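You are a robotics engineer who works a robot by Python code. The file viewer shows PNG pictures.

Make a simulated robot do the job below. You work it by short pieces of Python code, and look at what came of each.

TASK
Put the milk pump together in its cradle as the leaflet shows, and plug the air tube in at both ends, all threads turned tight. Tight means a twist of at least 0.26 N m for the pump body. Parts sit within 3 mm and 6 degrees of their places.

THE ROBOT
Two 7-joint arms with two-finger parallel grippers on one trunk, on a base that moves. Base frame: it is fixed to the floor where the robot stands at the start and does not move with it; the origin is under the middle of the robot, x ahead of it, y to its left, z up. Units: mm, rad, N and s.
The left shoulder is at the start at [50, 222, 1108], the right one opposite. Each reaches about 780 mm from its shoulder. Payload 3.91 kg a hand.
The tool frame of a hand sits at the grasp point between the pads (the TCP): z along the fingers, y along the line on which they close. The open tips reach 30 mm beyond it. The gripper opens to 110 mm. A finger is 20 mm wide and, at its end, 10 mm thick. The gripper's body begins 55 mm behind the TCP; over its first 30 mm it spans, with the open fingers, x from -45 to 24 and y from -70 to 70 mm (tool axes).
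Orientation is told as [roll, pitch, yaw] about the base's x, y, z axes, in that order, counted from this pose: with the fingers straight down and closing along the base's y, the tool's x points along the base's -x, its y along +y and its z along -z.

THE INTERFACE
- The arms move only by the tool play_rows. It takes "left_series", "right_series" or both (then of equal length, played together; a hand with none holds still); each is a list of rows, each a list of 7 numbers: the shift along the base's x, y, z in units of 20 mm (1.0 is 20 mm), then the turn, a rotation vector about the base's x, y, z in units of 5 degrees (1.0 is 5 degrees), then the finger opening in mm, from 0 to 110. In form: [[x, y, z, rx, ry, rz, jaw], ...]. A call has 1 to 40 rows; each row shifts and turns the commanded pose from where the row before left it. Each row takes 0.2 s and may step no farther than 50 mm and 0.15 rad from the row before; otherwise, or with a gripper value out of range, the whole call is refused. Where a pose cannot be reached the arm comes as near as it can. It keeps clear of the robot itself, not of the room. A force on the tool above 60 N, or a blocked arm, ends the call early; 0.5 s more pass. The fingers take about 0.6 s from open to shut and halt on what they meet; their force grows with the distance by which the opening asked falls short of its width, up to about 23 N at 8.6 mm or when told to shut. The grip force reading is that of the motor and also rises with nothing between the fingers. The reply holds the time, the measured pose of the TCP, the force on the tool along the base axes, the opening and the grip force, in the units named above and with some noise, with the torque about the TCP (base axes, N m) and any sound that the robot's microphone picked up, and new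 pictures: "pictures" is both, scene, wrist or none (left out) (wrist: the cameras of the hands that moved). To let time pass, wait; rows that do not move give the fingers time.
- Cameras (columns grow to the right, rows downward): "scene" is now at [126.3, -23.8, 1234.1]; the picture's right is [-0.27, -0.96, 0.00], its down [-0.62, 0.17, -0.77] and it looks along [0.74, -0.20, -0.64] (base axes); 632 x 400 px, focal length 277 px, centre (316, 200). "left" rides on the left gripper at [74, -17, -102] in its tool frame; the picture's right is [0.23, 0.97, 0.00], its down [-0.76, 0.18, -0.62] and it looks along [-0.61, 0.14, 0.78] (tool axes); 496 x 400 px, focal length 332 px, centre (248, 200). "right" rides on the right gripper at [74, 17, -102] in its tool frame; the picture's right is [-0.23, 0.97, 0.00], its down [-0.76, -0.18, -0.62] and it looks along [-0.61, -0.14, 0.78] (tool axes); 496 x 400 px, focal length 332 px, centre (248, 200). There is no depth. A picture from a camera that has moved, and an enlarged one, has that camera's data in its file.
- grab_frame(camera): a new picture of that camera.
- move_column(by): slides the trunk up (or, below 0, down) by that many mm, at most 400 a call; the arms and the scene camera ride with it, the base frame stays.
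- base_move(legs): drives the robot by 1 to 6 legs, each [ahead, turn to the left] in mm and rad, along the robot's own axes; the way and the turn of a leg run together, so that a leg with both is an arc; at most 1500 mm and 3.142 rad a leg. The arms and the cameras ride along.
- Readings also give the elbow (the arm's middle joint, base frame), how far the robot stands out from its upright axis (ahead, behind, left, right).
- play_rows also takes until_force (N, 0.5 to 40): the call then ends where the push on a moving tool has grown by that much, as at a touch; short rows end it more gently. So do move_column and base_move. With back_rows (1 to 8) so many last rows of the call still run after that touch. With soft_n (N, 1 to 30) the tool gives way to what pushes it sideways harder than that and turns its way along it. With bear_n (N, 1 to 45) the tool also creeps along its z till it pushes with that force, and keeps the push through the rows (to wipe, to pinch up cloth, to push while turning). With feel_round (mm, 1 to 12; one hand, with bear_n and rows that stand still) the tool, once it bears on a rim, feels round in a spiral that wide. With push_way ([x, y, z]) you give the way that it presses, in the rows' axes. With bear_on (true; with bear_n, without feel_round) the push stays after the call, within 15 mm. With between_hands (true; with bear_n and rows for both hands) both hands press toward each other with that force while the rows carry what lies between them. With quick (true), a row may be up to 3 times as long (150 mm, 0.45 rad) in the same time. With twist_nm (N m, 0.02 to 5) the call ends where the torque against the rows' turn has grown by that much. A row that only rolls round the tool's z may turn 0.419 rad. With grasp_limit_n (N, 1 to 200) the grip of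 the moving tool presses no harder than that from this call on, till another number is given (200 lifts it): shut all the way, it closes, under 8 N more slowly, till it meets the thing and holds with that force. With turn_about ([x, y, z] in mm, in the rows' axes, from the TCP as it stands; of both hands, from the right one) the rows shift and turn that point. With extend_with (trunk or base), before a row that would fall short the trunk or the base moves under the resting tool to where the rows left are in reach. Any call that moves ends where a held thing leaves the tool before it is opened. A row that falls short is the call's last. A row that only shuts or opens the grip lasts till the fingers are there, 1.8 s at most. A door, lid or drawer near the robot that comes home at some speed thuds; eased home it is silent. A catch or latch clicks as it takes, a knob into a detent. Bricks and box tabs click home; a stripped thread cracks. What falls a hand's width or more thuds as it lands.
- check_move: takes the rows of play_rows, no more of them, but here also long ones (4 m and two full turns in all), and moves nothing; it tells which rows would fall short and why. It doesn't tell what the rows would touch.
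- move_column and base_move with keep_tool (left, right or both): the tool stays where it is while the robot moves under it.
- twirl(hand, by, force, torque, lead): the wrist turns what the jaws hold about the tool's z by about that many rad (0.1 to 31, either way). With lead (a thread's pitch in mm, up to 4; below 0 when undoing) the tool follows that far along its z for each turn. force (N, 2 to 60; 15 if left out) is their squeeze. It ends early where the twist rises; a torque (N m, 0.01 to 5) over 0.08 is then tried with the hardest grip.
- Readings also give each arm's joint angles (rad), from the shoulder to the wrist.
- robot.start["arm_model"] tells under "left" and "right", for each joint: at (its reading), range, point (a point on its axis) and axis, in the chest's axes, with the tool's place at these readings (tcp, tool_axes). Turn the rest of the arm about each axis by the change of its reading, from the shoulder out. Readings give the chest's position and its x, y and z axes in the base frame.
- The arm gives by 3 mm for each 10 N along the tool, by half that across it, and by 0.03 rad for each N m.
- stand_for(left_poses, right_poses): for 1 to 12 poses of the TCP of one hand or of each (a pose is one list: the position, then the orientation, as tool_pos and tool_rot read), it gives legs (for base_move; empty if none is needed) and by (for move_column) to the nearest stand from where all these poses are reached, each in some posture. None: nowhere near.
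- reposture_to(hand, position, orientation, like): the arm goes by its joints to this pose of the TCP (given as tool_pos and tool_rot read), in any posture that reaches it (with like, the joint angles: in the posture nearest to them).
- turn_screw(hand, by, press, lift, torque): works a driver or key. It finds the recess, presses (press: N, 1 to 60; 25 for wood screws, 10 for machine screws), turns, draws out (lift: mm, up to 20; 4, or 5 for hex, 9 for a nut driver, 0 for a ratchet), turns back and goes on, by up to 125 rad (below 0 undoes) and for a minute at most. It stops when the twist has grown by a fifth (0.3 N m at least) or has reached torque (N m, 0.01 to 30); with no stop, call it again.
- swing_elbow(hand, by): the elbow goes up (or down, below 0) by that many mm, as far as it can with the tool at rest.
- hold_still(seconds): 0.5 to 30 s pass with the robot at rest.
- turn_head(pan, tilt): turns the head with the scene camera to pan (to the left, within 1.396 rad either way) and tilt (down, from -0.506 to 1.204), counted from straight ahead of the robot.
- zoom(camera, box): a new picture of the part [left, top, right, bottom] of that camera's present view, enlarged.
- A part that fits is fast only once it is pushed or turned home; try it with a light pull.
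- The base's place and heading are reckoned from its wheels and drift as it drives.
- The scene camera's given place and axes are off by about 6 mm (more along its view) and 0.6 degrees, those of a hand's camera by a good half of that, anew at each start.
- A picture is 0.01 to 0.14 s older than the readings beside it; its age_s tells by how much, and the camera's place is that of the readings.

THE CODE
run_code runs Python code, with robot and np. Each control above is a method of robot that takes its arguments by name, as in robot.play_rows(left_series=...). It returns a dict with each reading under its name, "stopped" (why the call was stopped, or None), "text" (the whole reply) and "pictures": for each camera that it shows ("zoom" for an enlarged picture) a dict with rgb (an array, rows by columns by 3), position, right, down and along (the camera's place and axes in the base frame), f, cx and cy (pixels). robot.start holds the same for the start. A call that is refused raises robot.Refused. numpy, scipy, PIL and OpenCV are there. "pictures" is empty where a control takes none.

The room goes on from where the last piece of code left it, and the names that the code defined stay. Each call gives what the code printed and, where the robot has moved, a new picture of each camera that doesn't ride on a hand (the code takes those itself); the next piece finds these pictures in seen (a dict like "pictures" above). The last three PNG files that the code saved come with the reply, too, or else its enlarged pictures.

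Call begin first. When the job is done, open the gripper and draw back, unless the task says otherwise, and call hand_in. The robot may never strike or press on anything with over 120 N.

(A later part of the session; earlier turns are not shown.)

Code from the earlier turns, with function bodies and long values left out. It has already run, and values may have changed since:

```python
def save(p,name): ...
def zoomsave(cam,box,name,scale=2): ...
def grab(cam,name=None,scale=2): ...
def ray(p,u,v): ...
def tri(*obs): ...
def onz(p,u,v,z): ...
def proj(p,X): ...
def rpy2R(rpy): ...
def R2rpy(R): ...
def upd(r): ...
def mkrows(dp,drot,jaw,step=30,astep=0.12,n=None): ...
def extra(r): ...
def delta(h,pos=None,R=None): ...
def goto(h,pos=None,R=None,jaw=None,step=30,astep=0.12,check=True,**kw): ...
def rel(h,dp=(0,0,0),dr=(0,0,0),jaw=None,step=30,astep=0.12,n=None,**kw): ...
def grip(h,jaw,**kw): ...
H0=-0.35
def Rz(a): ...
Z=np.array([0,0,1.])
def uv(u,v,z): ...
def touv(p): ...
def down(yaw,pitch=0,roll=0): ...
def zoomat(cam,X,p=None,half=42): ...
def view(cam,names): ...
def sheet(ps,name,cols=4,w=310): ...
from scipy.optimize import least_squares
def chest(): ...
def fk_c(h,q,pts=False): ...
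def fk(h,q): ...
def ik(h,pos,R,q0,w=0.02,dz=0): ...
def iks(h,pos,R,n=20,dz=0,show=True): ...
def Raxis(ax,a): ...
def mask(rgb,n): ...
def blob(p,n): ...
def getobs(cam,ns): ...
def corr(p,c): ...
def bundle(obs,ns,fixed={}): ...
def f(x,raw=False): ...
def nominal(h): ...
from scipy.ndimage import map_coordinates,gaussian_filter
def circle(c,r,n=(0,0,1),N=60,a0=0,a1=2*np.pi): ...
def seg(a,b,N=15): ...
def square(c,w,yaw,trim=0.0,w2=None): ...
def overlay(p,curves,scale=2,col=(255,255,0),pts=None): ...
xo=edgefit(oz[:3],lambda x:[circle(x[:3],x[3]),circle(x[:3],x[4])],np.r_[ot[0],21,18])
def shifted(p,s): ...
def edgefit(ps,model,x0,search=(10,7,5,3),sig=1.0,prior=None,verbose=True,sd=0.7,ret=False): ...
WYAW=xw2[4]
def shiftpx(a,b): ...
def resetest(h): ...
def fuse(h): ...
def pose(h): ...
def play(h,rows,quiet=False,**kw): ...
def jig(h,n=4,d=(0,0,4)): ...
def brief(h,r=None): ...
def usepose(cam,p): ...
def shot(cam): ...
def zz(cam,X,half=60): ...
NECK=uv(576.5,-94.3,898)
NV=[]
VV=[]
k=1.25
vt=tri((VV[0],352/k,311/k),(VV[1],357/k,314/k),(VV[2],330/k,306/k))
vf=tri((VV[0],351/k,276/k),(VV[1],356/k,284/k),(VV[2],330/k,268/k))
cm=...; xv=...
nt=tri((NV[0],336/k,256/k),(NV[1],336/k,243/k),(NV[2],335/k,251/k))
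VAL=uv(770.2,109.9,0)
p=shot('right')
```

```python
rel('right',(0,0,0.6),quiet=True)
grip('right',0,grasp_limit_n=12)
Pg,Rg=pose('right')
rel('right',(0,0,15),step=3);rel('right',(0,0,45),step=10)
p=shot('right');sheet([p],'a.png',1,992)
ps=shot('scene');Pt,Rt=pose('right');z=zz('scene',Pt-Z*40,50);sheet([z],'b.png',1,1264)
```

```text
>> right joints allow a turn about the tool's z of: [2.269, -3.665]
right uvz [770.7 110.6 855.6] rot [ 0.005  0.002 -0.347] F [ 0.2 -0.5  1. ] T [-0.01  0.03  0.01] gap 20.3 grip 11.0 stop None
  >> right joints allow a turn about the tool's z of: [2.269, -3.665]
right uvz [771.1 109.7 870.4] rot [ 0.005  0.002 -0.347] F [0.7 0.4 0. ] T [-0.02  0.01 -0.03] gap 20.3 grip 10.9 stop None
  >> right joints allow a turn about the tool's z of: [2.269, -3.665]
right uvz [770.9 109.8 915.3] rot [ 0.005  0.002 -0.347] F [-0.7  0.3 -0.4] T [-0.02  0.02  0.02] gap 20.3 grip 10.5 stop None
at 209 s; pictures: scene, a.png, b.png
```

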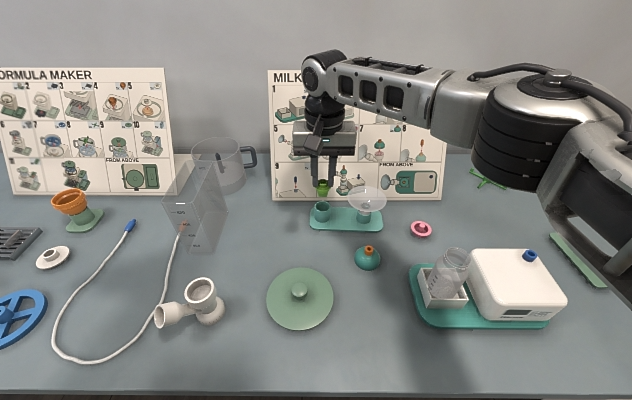

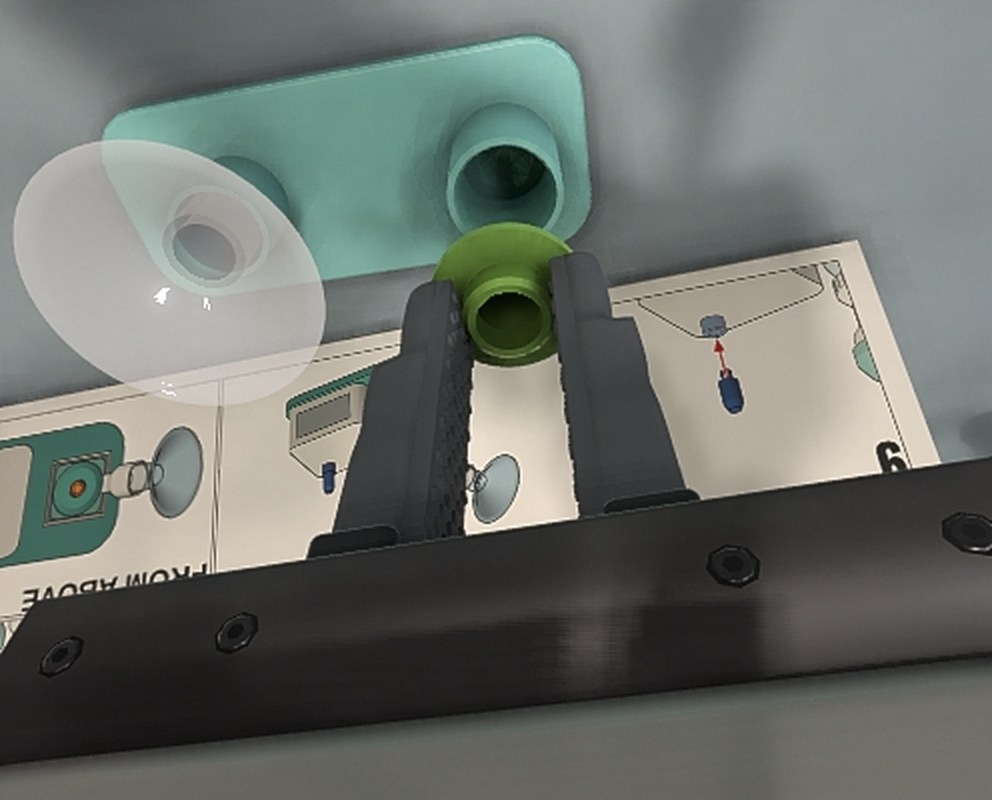

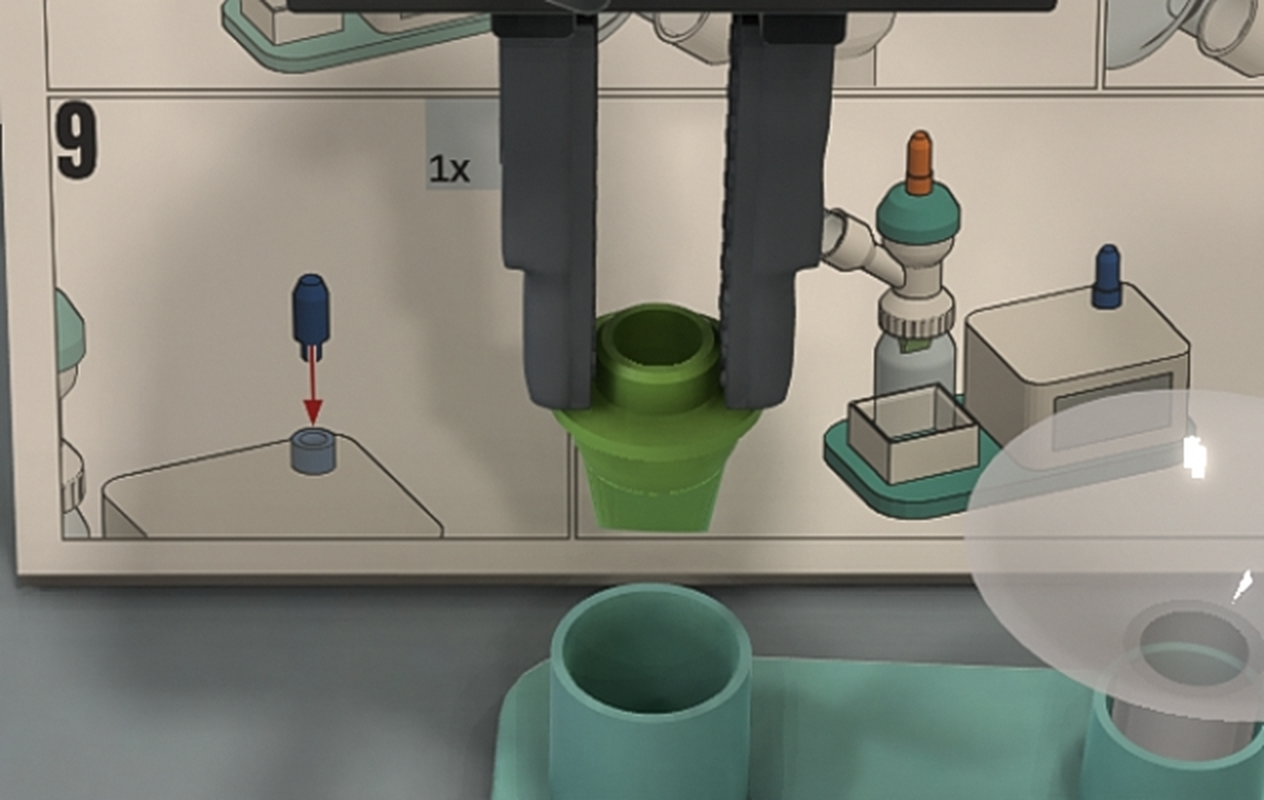

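```python
NECK=uv(576.8,-94.7,898)
goto('right',uv(740,90,1000),down(H0),step=20,quiet=True)
goto('right',np.r_[NECK[:2],990],down(WYAW),step=25,quiet=True);jig('right',3)
goto('right',np.r_[NECK[:2],968],down(WYAW),step=10)
p=shot('right');z=zz('right',NECK+Z*15,70);sheet([overlay(z,[circle(NECK,17.5)])],'a.png',1,992)
r=rel('right',(0,0,-44),step=2.5,until_force=2.5)
ps=shot('scene');z=zz('scene',NECK,50);sheet([z],'b.png',1,1264)
p=shot('right');z=zz('right',NECK,70);sheet([overlay(z,[circle(NECK,17.5)])],'c.png',1,992)
```

```text
>> right joints allow a turn about the tool's z of: [1.92, -4.014]
right uvz [576.8 -94.6 967.9] rot [ 0.002 -0.001 -0.364] F [-0.1  0.2  0.7] T [-0.03  0.    0.03] gap 20.3 grip 11.0 stop None
  >> right joints allow a turn about the tool's z of: [1.92, -4.014] | stopped in row 16 (right hand): the force on the tool changed by as much as was asked; the commanded pose now lies on the row's line, as far along as the tool got
right uvz [577.6 -95.2 933.3] rot [ 0.002 -0.001 -0.364] F [-0.3 -0.3  0.1] T [ 0.    0.02 -0.02] gap 20.3 grip 10.2 stop stopped in row 16 (right hand): the force on the tool changed by as much as was asked; the commanded pose now lies on the row's line, as far along as the tool got
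at 222 s; pictures: scene, a.png, b.png, c.png
```

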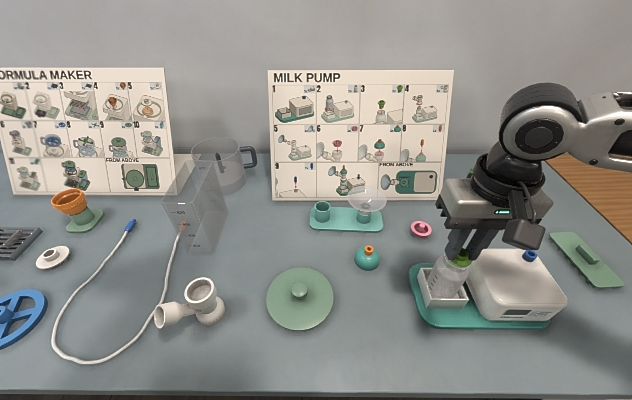

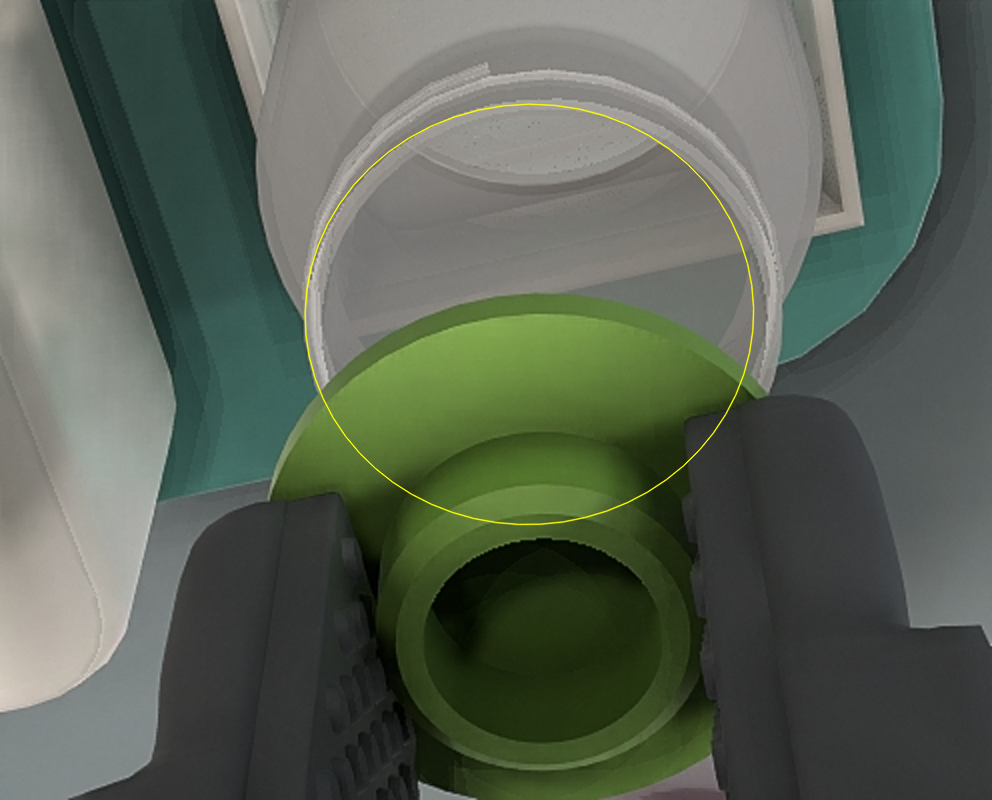

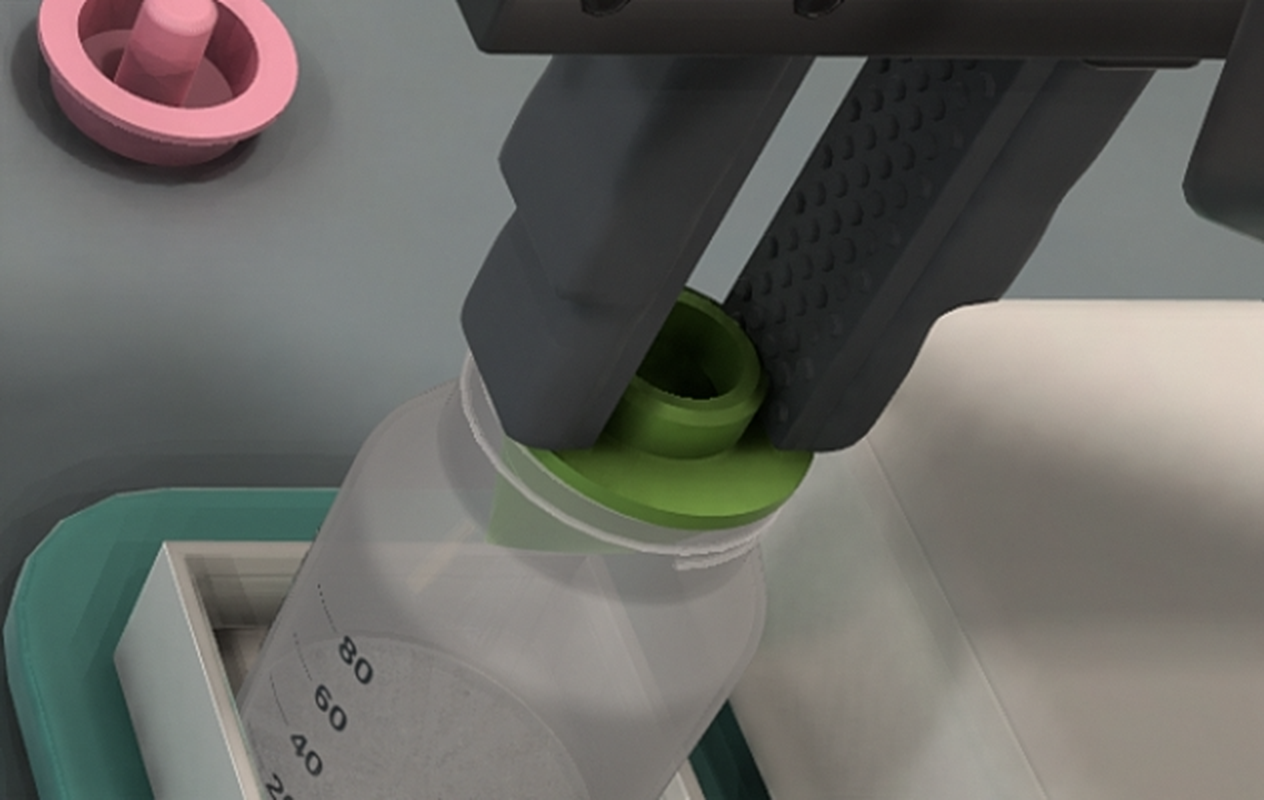

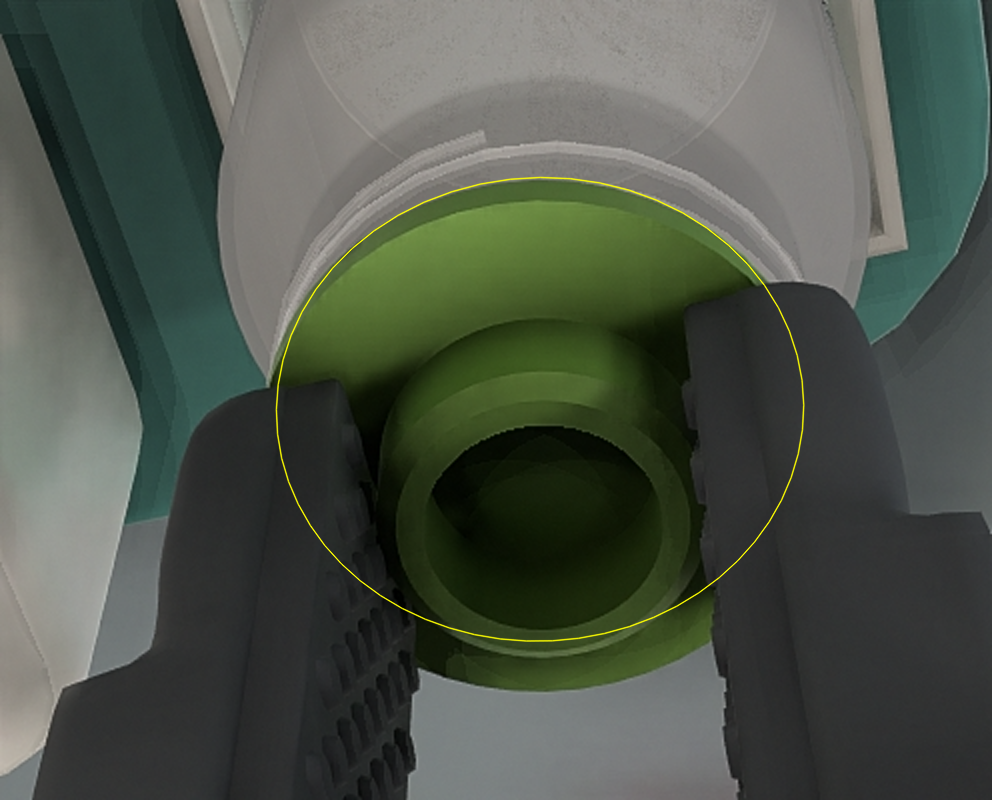

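```python
r=rel('right',(0,0,-5),step=1,until_force=6)
grip('right',34)
rel('right',(0,0,50),step=10,quiet=True)
ps=shot('scene');z=zz('scene',NECK,50);sheet([z],'a.png',1,1264)
NV=[]
for (u,v,z,yaw) in [(520,-95,975,0.2),(585,-40,980,-1.3),(565,-150,975,1.6)]:
    goto('right',uv(u,v,z),down(H0+yaw),jaw=80,quiet=True);jig('right',2)
    shot('right');NV.append(zz('right',NECK,65))
xv2,cm=edgefit(NV,lambda x:[circle(x[:3],7.52),circle(x[:3]-Z*8.7,18.4)],NECK+Z*12,search=(10,6,4,3),ret=True);print(touv(xv2))
sheet([overlay(p,[circle(xv2[:3],7.52),circle(xv2-Z*8.7,18.4)]) for p in cm],'b.png',2,620)
```

```text
>> right joints allow a turn about the tool's z of: [1.92, -4.014] | stopped in row 4 (right hand): the force on the tool changed by as much as was asked; the commanded pose now lies on the row's line, as far along as the tool got
right uvz [577.6 -95.  933.3] rot [ 0.002 -0.001 -0.364] F [0.5 0.2 0.9] T [-0.04  0.    0.02] gap 20.3 grip 11.4 stop stopped in row 4 (right hand): the force on the tool changed by as much as was asked; the commanded pose now lies on the row's line, as far along as the tool got
  >> right joints allow a turn about the tool's z of: [1.92, -4.014]
right uvz [577.6 -95.  933.3] rot [ 0.002 -0.001 -0.364] F [ 0.1 -0.6  0.8] T [-0.02  0.    0.  ] gap 34.5 grip 0.1 stop None
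fit [ 509.287 -285.784  910.445] median res px 0.68 n 327 shifts [ 1.5 -0.4 -1.  -0.9  0.7  0.7]
[576.405 -93.824 910.445]
at 244 s; pictures: scene, a.png, b.png
```

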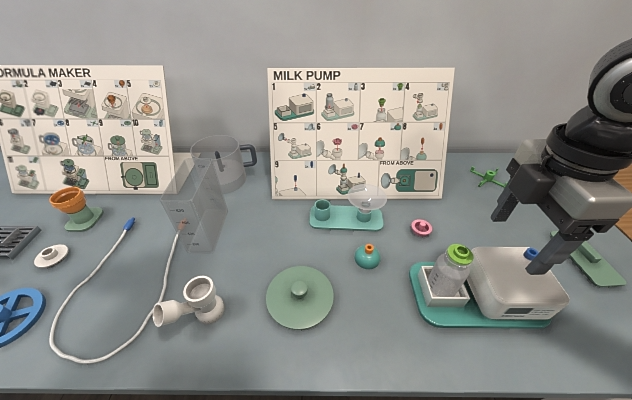

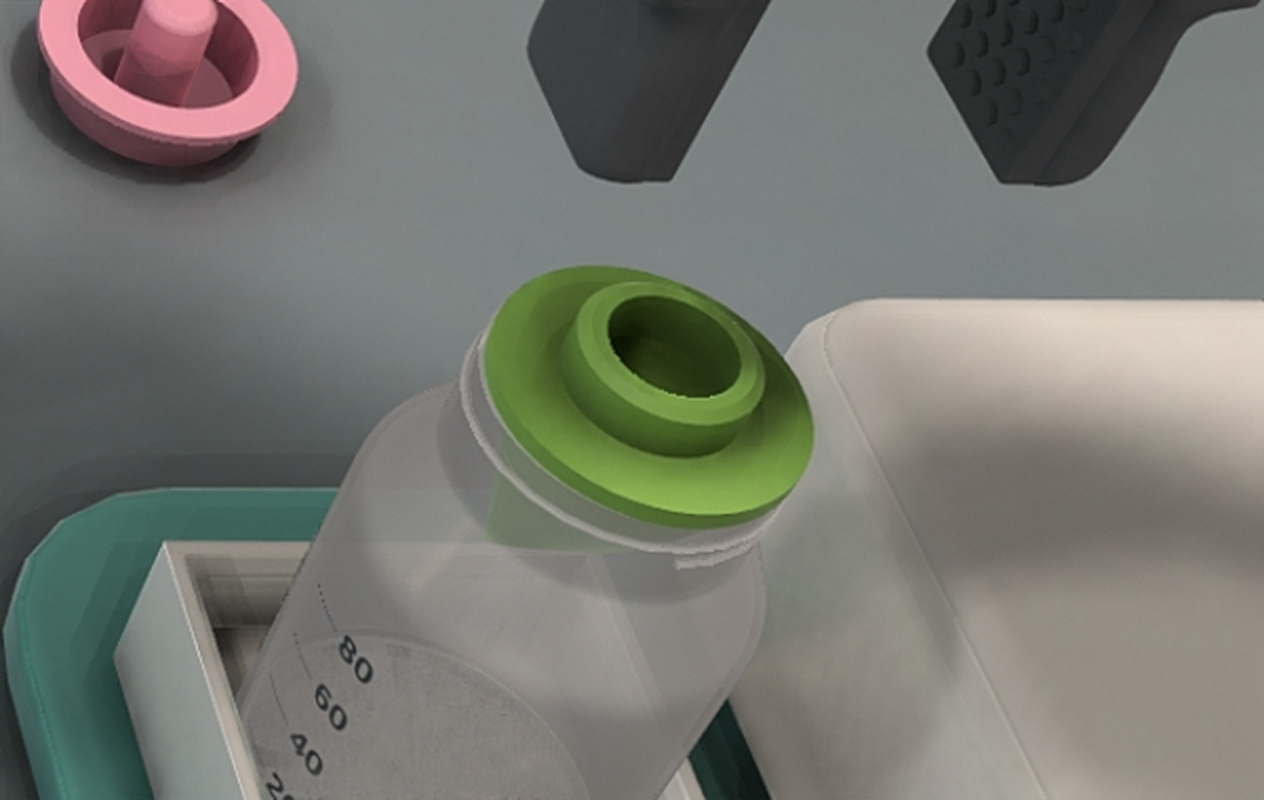

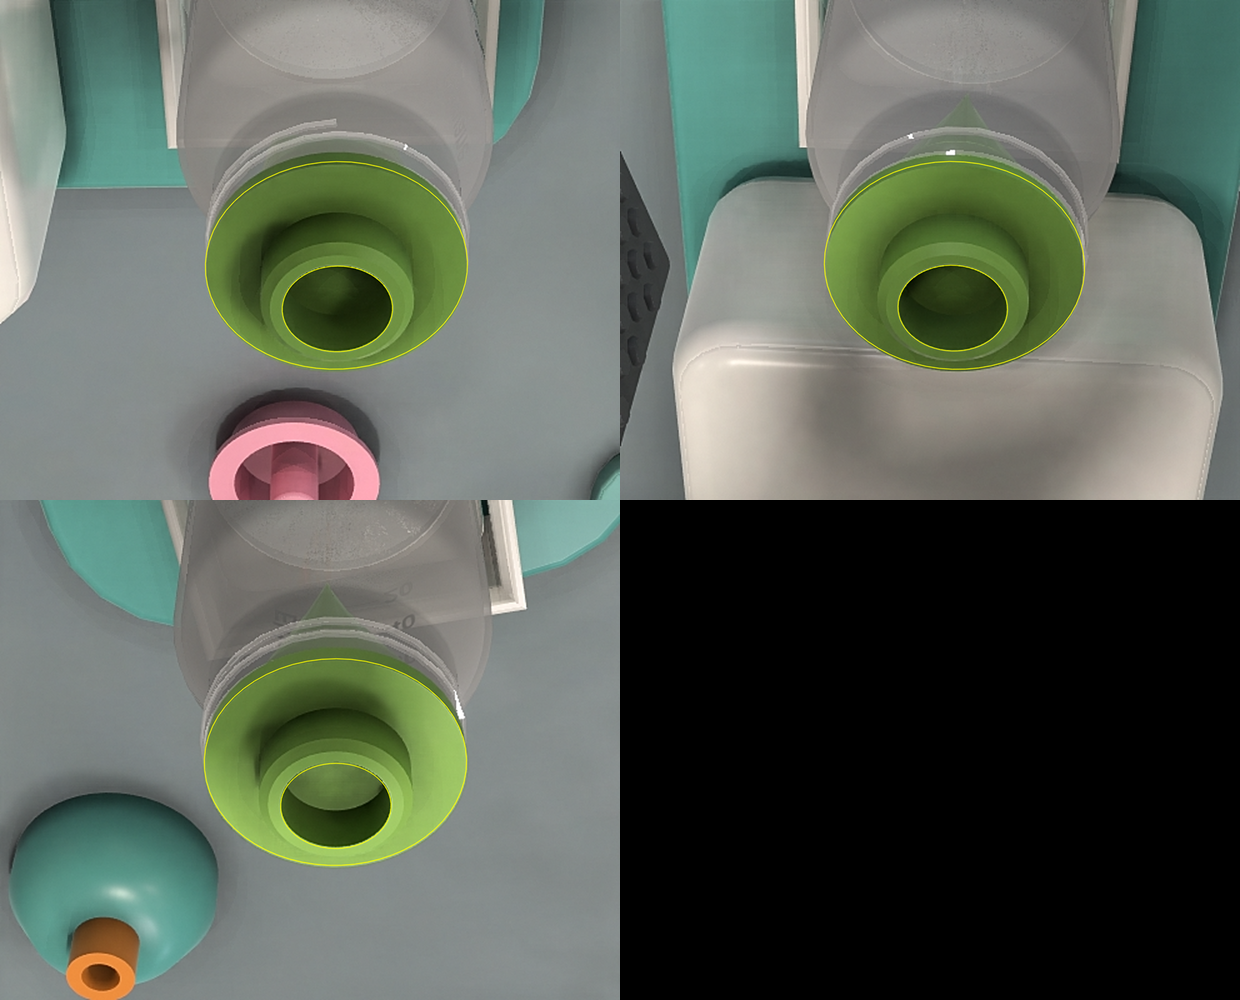

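```python
BODY=xo[:3].copy();print(touv(BODY))
for yaw in(0.5,2.0):
    print(yaw);iks('right',np.r_[BODY[:2],860],down(H0+yaw),n=12)
goto('right',uv(560,150,1000),down(H0+1.4),quiet=True)
OV=[]
for (u,v,z,yaw) in [(560,240,990,1.7),(480,250,990,0.9)]:
    try: goto('right',uv(u,v,z),down(H0+yaw),jaw=110,quiet=True);jig('right',2)
    except RuntimeError as e: print(e);continue
    shot('right');OV.append(zz('right',uv(535,330,830),90))
goto('right',uv(560,50,1000),down(H0+1.4),quiet=True)
shot('scene');OV.append(zz('scene',uv(535,330,820),53))
sheet(OV[:-1],'a.png',2,620);sheet(OV[-1:],'b.png',1,1264)
```

```text
[547.077 307.872 854.086]
0.5
   [ 1.395 -0.347 -1.655  1.191  1.426 -1.488  1.041] margin 0.05 elbow [ 518.852   21.752 1076.849]
   [ 1.441 -0.352 -1.706  1.191 -1.65   1.442 -2.095] margin 0.05 elbow [ 520.168   23.039 1088.516]
2.0
   [ 1.395 -0.347 -1.656  1.192  1.426 -1.487 -0.459] margin 0.05 elbow [ 518.875   21.722 1076.906]
   [ 1.422 -0.35  -1.685  1.191 -1.678  1.461  2.686] margin 0.05 elbow [ 519.692   22.431 1083.519]
at 258 s; pictures: scene, a.png, b.png
```

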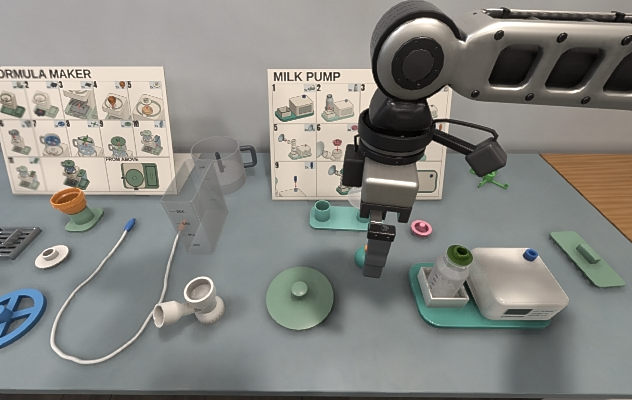

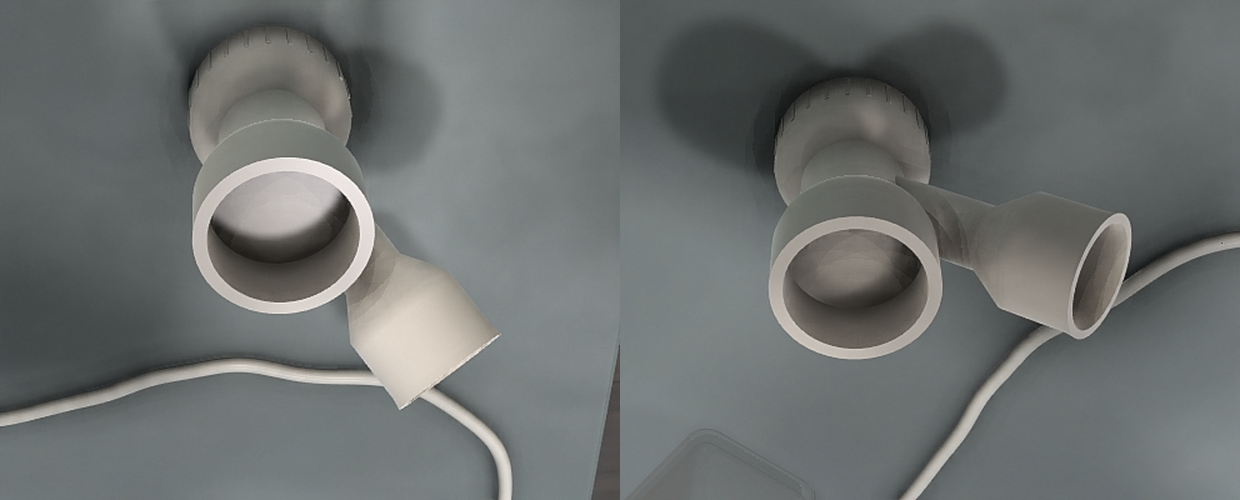

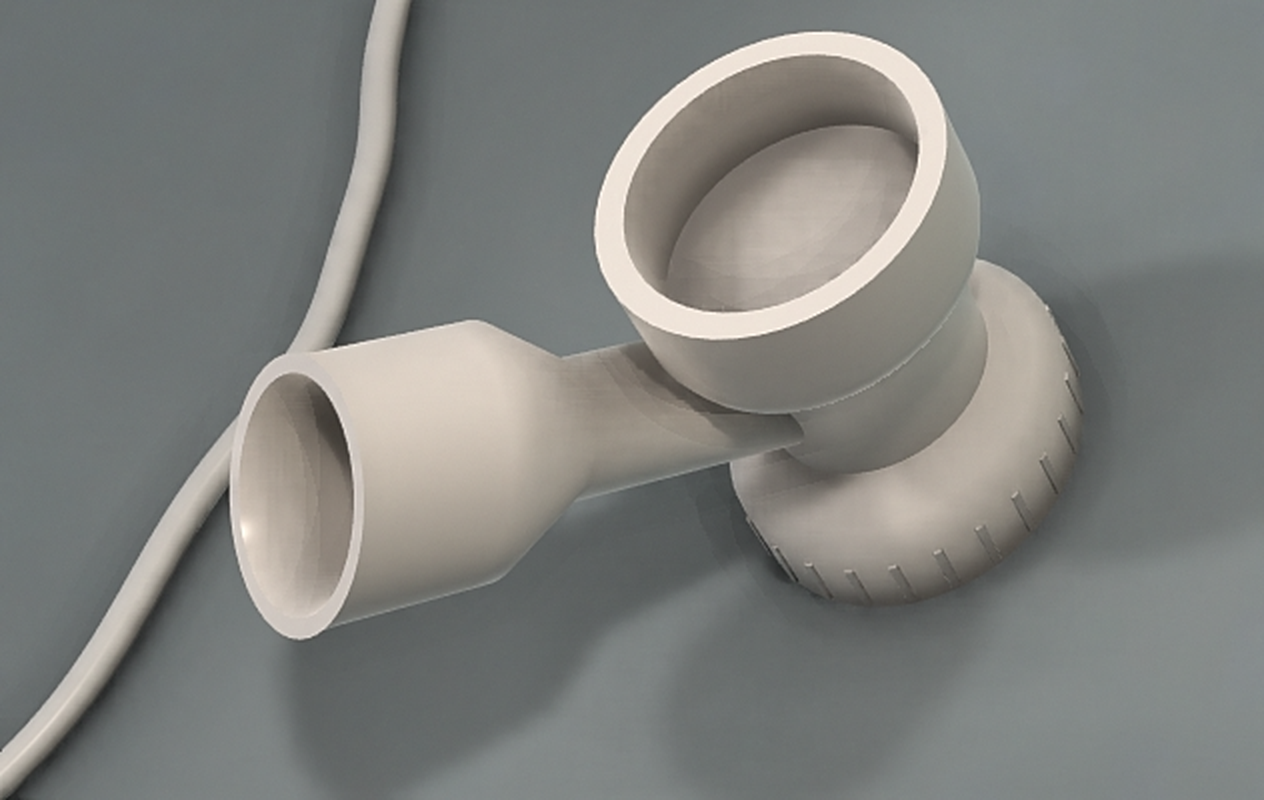

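```python
k=1.25
m=tri((OV[0],450/k,372/k),(OV[1],479/k,275/k));print(m,touv(m[0]))
t=tri((OV[0],283/k,235/k),(OV[1],236/k,288/k));print(t,touv(t[0]))
d=m[0]-t[0];print(np.linalg.norm(d[:2]),d[2],np.arctan2(d[1],d[0])-H0)
def portax(phi,e): return np.array([np.cos(phi)*np.cos(e),np.sin(phi)*np.cos(e),np.sin(e)])
def mouth(c,phi,dd,dz): return np.asarray(c)+dd*portax(phi,0)+dz*Z
def bodymodel(x):
    c=x[:3];M=mouth(c,x[3],x[4],x[5]);a=portax(x[3],x[6])
    return [circle(c,22.05),circle(c,18.47),circle(M,x[7],a),circle(M,x[8],a)]
sc=OV[2];o_,d_=ray(sc,770/2,186/2);w=t[0]-o_;off=w-d_*(w@d_);sc2=dict(sc);sc2['position']=sc['position']+off;print('scene offset',off)
x0=np.r_[t[0],np.arctan2(d[1],d[0]),np.linalg.norm(d[:2]),d[2],0.55,17,15]
sheet([overlay(p,bodymodel(x0)) for p in (OV[0],OV[1])],'a.png',2,620)
xB,cm=edgefit([OV[0],OV[1],sc2],bodymodel,x0,search=(6,4,3,2),ret=True)
sheet([overlay(p,bodymodel(xB)) for p in cm[:2]],'a.png',2,620);sheet([overlay(cm[2],bodymodel(xB))],'b.png',1,1264)
print(touv(xB[:3]),xB[3]-H0,np.degrees(xB[6]))
```

```text
(array([595.381, 157.261, 856.   ]), [0.1, 0.1]) [505.36  351.882 856.   ]
(array([619.095, 101.044, 854.033]), [0.4, 0.4]) [546.913 307.205 854.033]
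61.014266637223365 1.9671268783602045 2.319985603303845
scene offset [-1.197  1.181 -0.536]
fit [619.794  96.306 852.551   1.956  62.298  -0.46    0.637  16.257  16.229] median res px 0.26 n 670 shifts [-2.7 -4.9 -4.8 -2.7  5.  -0.5]
[549.195 302.994 852.551] 2.306473996998558 36.524904918411565
at 258 s; pictures: a.png, b.png
```

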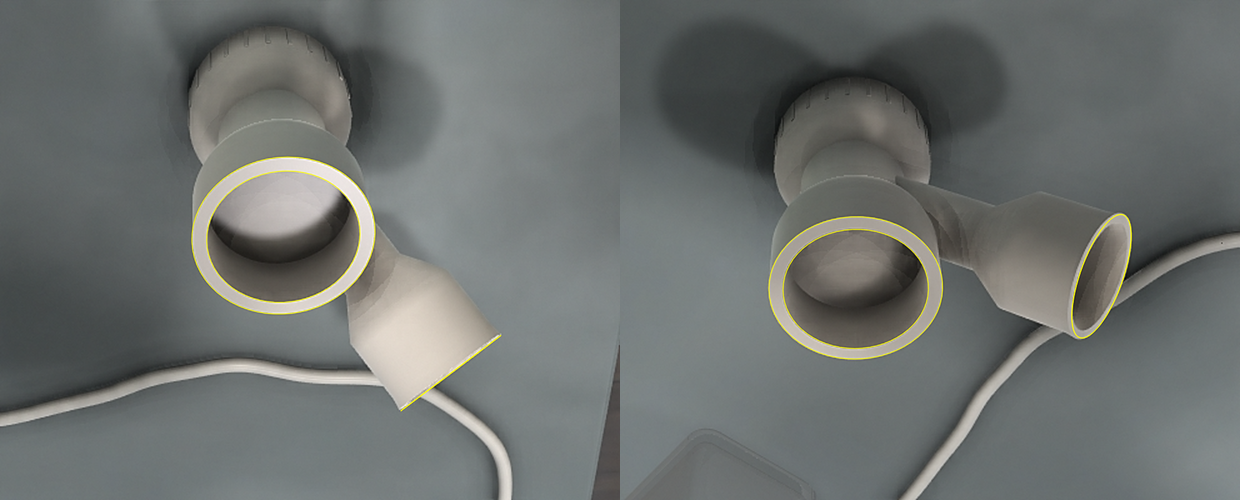

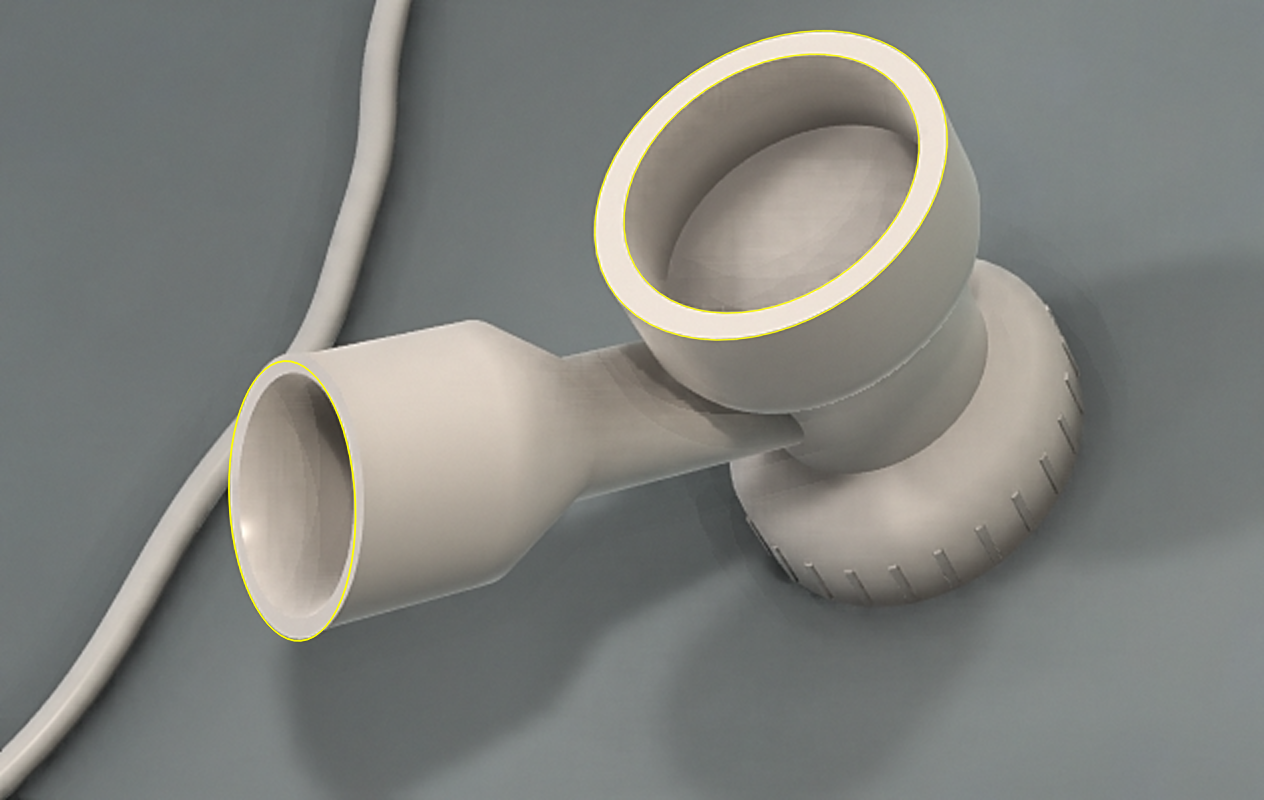

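```python
import inspect
def edgefit(ps,model,x0,search=(10,7,5,3),sig=1.0,prior=None,verbose=True,sd=0.7,ret=False):
    nx=len(x0);x=np.r_[np.array(x0,float),np.zeros(2*len(ps))];G=[gaussian_filter(p['rgb'].astype(float),(sig,sig,0)) for p in ps]
    cams=lambda x:[shifted(p,x[nx+2*k:nx+2*k+2]) for k,p in enumerate(ps)]
    for sr in search:
        T=[]
        for k,(p,g) in enumerate(zip(cams(x),G)):
            for j,c in enumerate(model(x[:nx])):
                q=proj(p,c);t=np.gradient(q,axis=0);t/=np.linalg.norm(t,axis=1)[:,None]+1e-9;n=np.stack([t[:,1],-t[:,0]],1)
                ss=np.arange(-sr,sr+.01,0.25);P=q[:,None]+ss[None,:,None]*n[:,None]
                I=np.stack([map_coordinates(g[...,ch],[P[...,1]-.5,P[...,0]-.5],order=1,mode='nearest') for ch in range(3)],-1)
                D=np.linalg.norm(I[:,4:]-I[:,:-4],axis=-1);i=D.argmax(1);s=ss[2:-2][i]
                ok=(D.max(1)>3)&(i>0)&(i<D.shape[1]-1)&(q[:,0]>3)&(q[:,1]>3)&(q[:,0]<g.shape[1]-3)&(q[:,1]<g.shape[0]-3)
                T.append((k,j,ok,q+s[:,None]*n,n))
        def f(x):
            cs=model(x[:nx]);cm=cams(x);e=np.concatenate([(((proj(cm[k],cs[j])-t)*n).sum(1))[ok] for k,j,ok,t,n in T])
            e=np.sign(e)*np.sqrt(2*0.49*(np.sqrt(1+e*e/0.49)-1))
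            e=[e,x[nx:]/sd*2.5]
            if prior is not None: e.append(prior(x[:nx]))
            return np.concatenate(e)
        s=least_squares(f,x,x_scale='jac');x=s.x
    if verbose: print('fit',x[:nx],'median res px %.2f'%np.median(np.abs(s.fun)),'n',len(s.fun),'shifts',x[nx:].round(1))
    return (x[:nx],cams(x)) if ret else x[:nx]
x0=np.r_[t[0],1.965,61.5,1,0.61,16.5,14.3]
xB,cm=edgefit([OV[0],OV[1],sc2],bodymodel,x0,search=(4,3,2),ret=True,prior=lambda x:np.array([(x[7]-x[8]-2.1)*30]))
print(touv(xB[:3]),xB[3]-H0,np.degrees(xB[6]))
sheet([overlay(cm[2],bodymodel(xB))],'b.png',1,1264)
BODY=t[0].copy();PHI=xB[3]
goto('right',np.r_[BODY[:2],960],down(PHI),jaw=70);jig('right',2)
shot('right');z=zz('right',BODY,90)
xc=edgefit([z],lambda x:[circle([x[0],x[1],854],22.05),circle([x[0],x[1],854],18.47)],BODY[:2],sd=0.01);print(touv(np.r_[xc,0]),touv(BODY))
sheet([overlay(z,bodymodel(np.r_[xc,854,xB[3:]]))],'a.png',1,992)
```

```text
fit [619.684 100.859 854.704   1.969  61.673   0.624   0.64   16.175  14.067] median res px 0.30 n 651 shifts [-0.7 -0.3 -0.4 -0.3 -0.4 -0.1]
[547.53  307.232 854.704] 2.3186106392285946 36.662441728231315
  >> right joints allow a turn about the tool's z of: [3.84, -2.094]
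right uvz [546.3 307.6 959.4] rot [0.008 0.001 1.966] F [-1.2  0.  -0.7] T [-0.02 -0.06  0.  ] gap 69.8 grip 0.0 stop None
fit [618.966 101.956] median res px 0.25 n 121 shifts [-0. -0.]
[546.479 308.017   0.   ] [546.913 307.205 854.033]
at 263 s; pictures: scene, b.png, a.png
```

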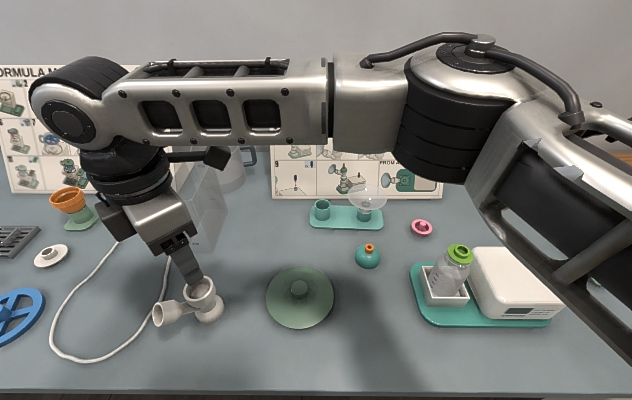

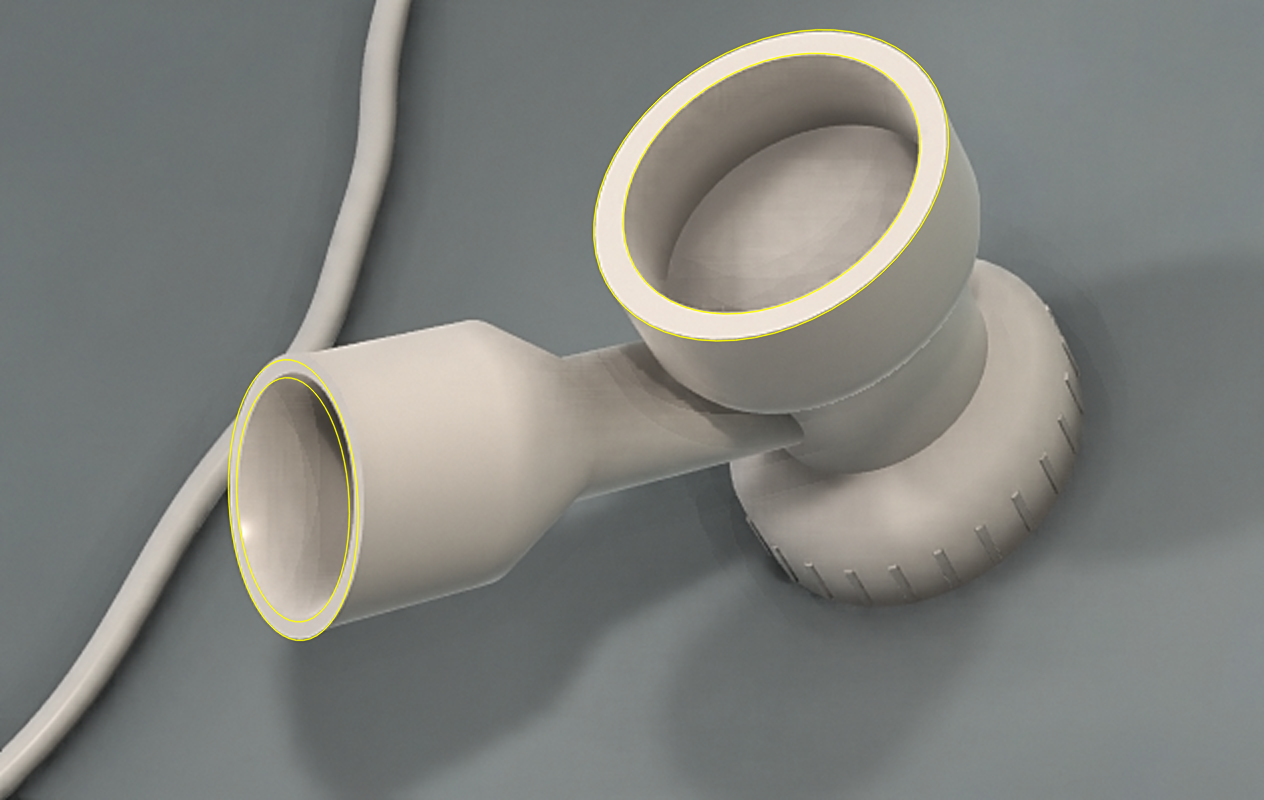

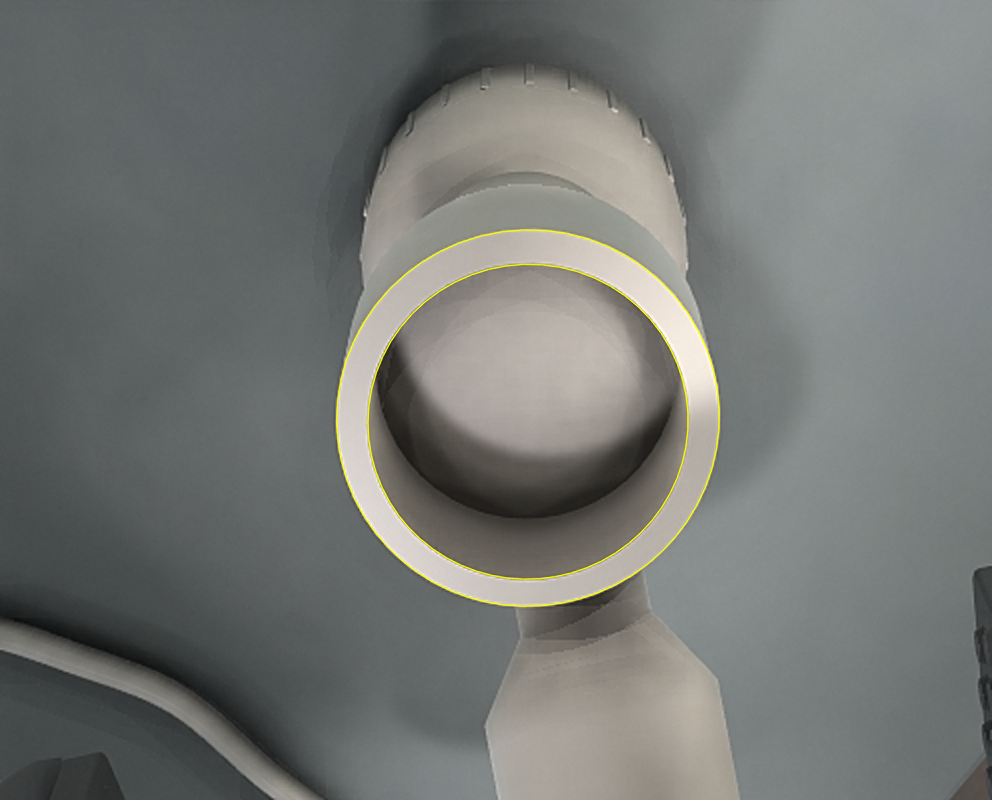

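```python
BODY=uv(546.7,307.7,854)
goto('right',np.r_[BODY[:2],900],down(PHI),step=15,quiet=True)
r=goto('right',np.r_[BODY[:2],852],down(PHI),step=6,until_force=3)
goto('right',np.r_[BODY[:2],852],down(PHI))
grip('right',0,grasp_limit_n=10);grip('right',0,grasp_limit_n=200)
Pg,Rg=pose('right')
rel('right',(0,0,15),step=5,quiet=True);rel('right',uv(0,-30,85),step=15)
p=shot('right');Pt,Rt=pose('right');z=zz('right',Pt-Z*15,105)
def inhand(x,P=None,R=None):
    c=Pt+Rt@x[:3];n=Rt@np.array([x[3],x[4],-1]);return [circle(c,22.05,n),circle(c,18.47,n)]
xi=edgefit([z],inhand,[0,0,-2,0,0],sd=0.01)
sheet([overlay(z,inhand(xi)+[circle(Pt+Rt@xi[:3]-Z*74,23.5)])],'a.png',1,992)
```

```text
>> right joints allow a turn about the tool's z of: [3.84, -2.094]
right uvz [546.5 307.5 852.1] rot [-0.004 -0.001  1.968] F [-0.4 -0.5 -0.3] T [ 0.01 -0.01  0.  ] gap 69.8 grip 0.0 stop None
  >> right joints allow a turn about the tool's z of: [3.84, -2.094]
right uvz [546.7 307.7 852. ] rot [-0.004 -0.001  1.968] F [-0.3  0.5 -0.5] T [ 0.03 -0.02  0.03] gap 69.8 grip 0.0 stop None
  >> right joints allow a turn about the tool's z of: [3.84, -2.094]
right uvz [546.5 307.5 852.1] rot [-0.006 -0.001  1.968] F [-1.   0.1  0.1] T [-0.01  0.01 -0.01] gap 44.0 grip 9.8 stop None
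  >> right joints allow a turn about the tool's z of: [3.84, -2.094]
right uvz [546.5 307.5 852.1] rot [-0.006 -0.001  1.968] F [ 0.2  0.3 -0.7] T [0.03 0.03 0.  ] gap 43.1 grip 22.3 stop None
  >> right joints allow a turn about the tool's z of: [3.665, -2.269]
right uvz [546.2 277.7 952.3] rot [-0.006  0.001  1.968] F [ 0.1  0.2 -1.1] T [-0.01  0.    0.  ] gap 43.1 grip 21.9 stop None
fit [ 0.502  0.733 -2.666 -0.001 -0.008] median res px 0.24 n 118 shifts [ 0. -0.]
at 273 s; pictures: scene, a.png
```

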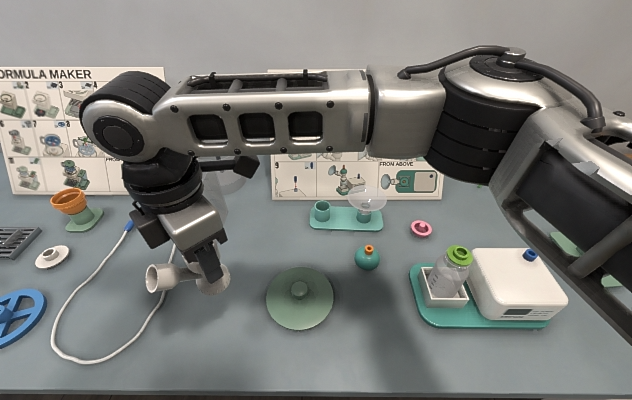

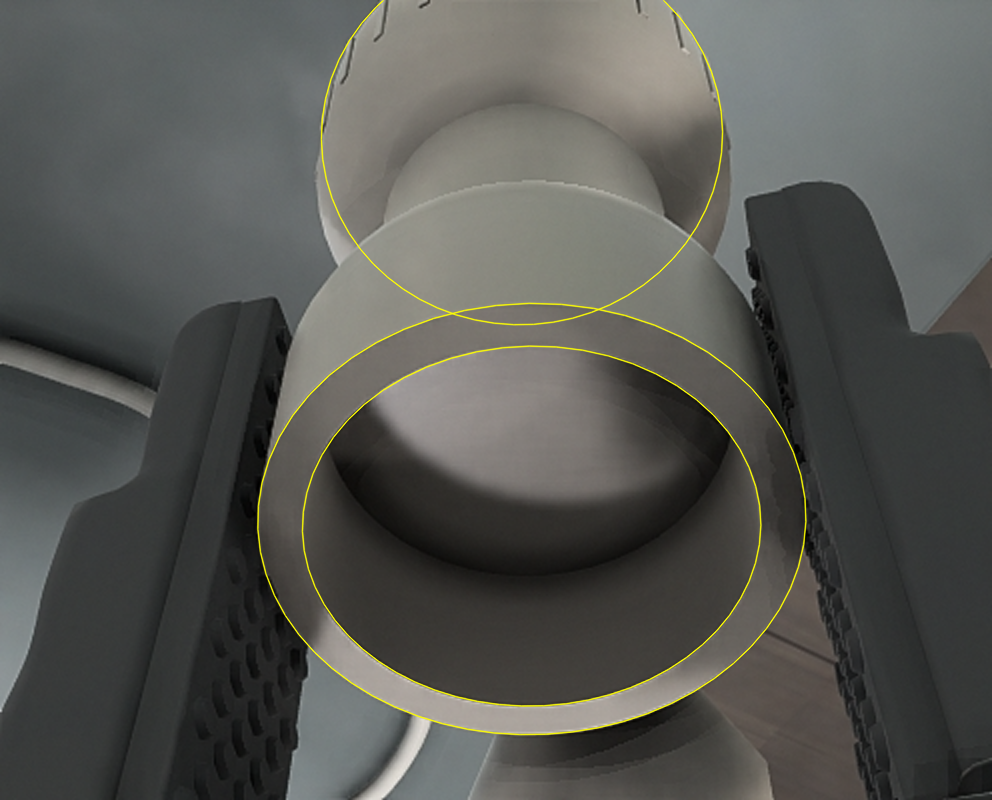

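```python
NECK=uv(576.7,-94.4,898)
goto('right',uv(550,200,1015),down(PHI),step=20,quiet=True)
goto('right',np.r_[NECK[:2],1015],down(H0+3.0),step=25,quiet=True)
goto('right',np.r_[NECK[:2],1000],down(H0+3.7),step=25);jig('right',3)
goto('right',np.r_[NECK[:2],992],down(H0+3.7),step=25)
shot('right');Pt,Rt=pose('right');z=zz('right',Pt-Z*80,70)
sheet([overlay(z,[circle(Pt-Z*71,23.5),circle(NECK+Z*4,18.4),circle(NECK-Z*30,24.5)])],'a.png',1,992)
shot('scene');z=zz('scene',NECK+Z*30,53);sheet([z],'b.png',1,1264)
```

```text
>> right joints allow a turn about the tool's z of: [5.585, -0.349]
right uvz [576.8 -94.5 999.1] rot [-0.001  0.004 -2.929] F [-0.1  0.3 -1.3] T [ 0.02 -0.01  0.03] gap 43.1 grip 22.3 stop None
  >> right joints allow a turn about the tool's z of: [5.585, -0.349]
right uvz [576.8 -94.5 992.2] rot [-0.001  0.003 -2.934] F [ 0.9 -1.   0.5] T [ 0.03 -0.01  0.  ] gap 43.1 grip 22.2 stop None
at 283 s; pictures: scene, a.png, b.png
```

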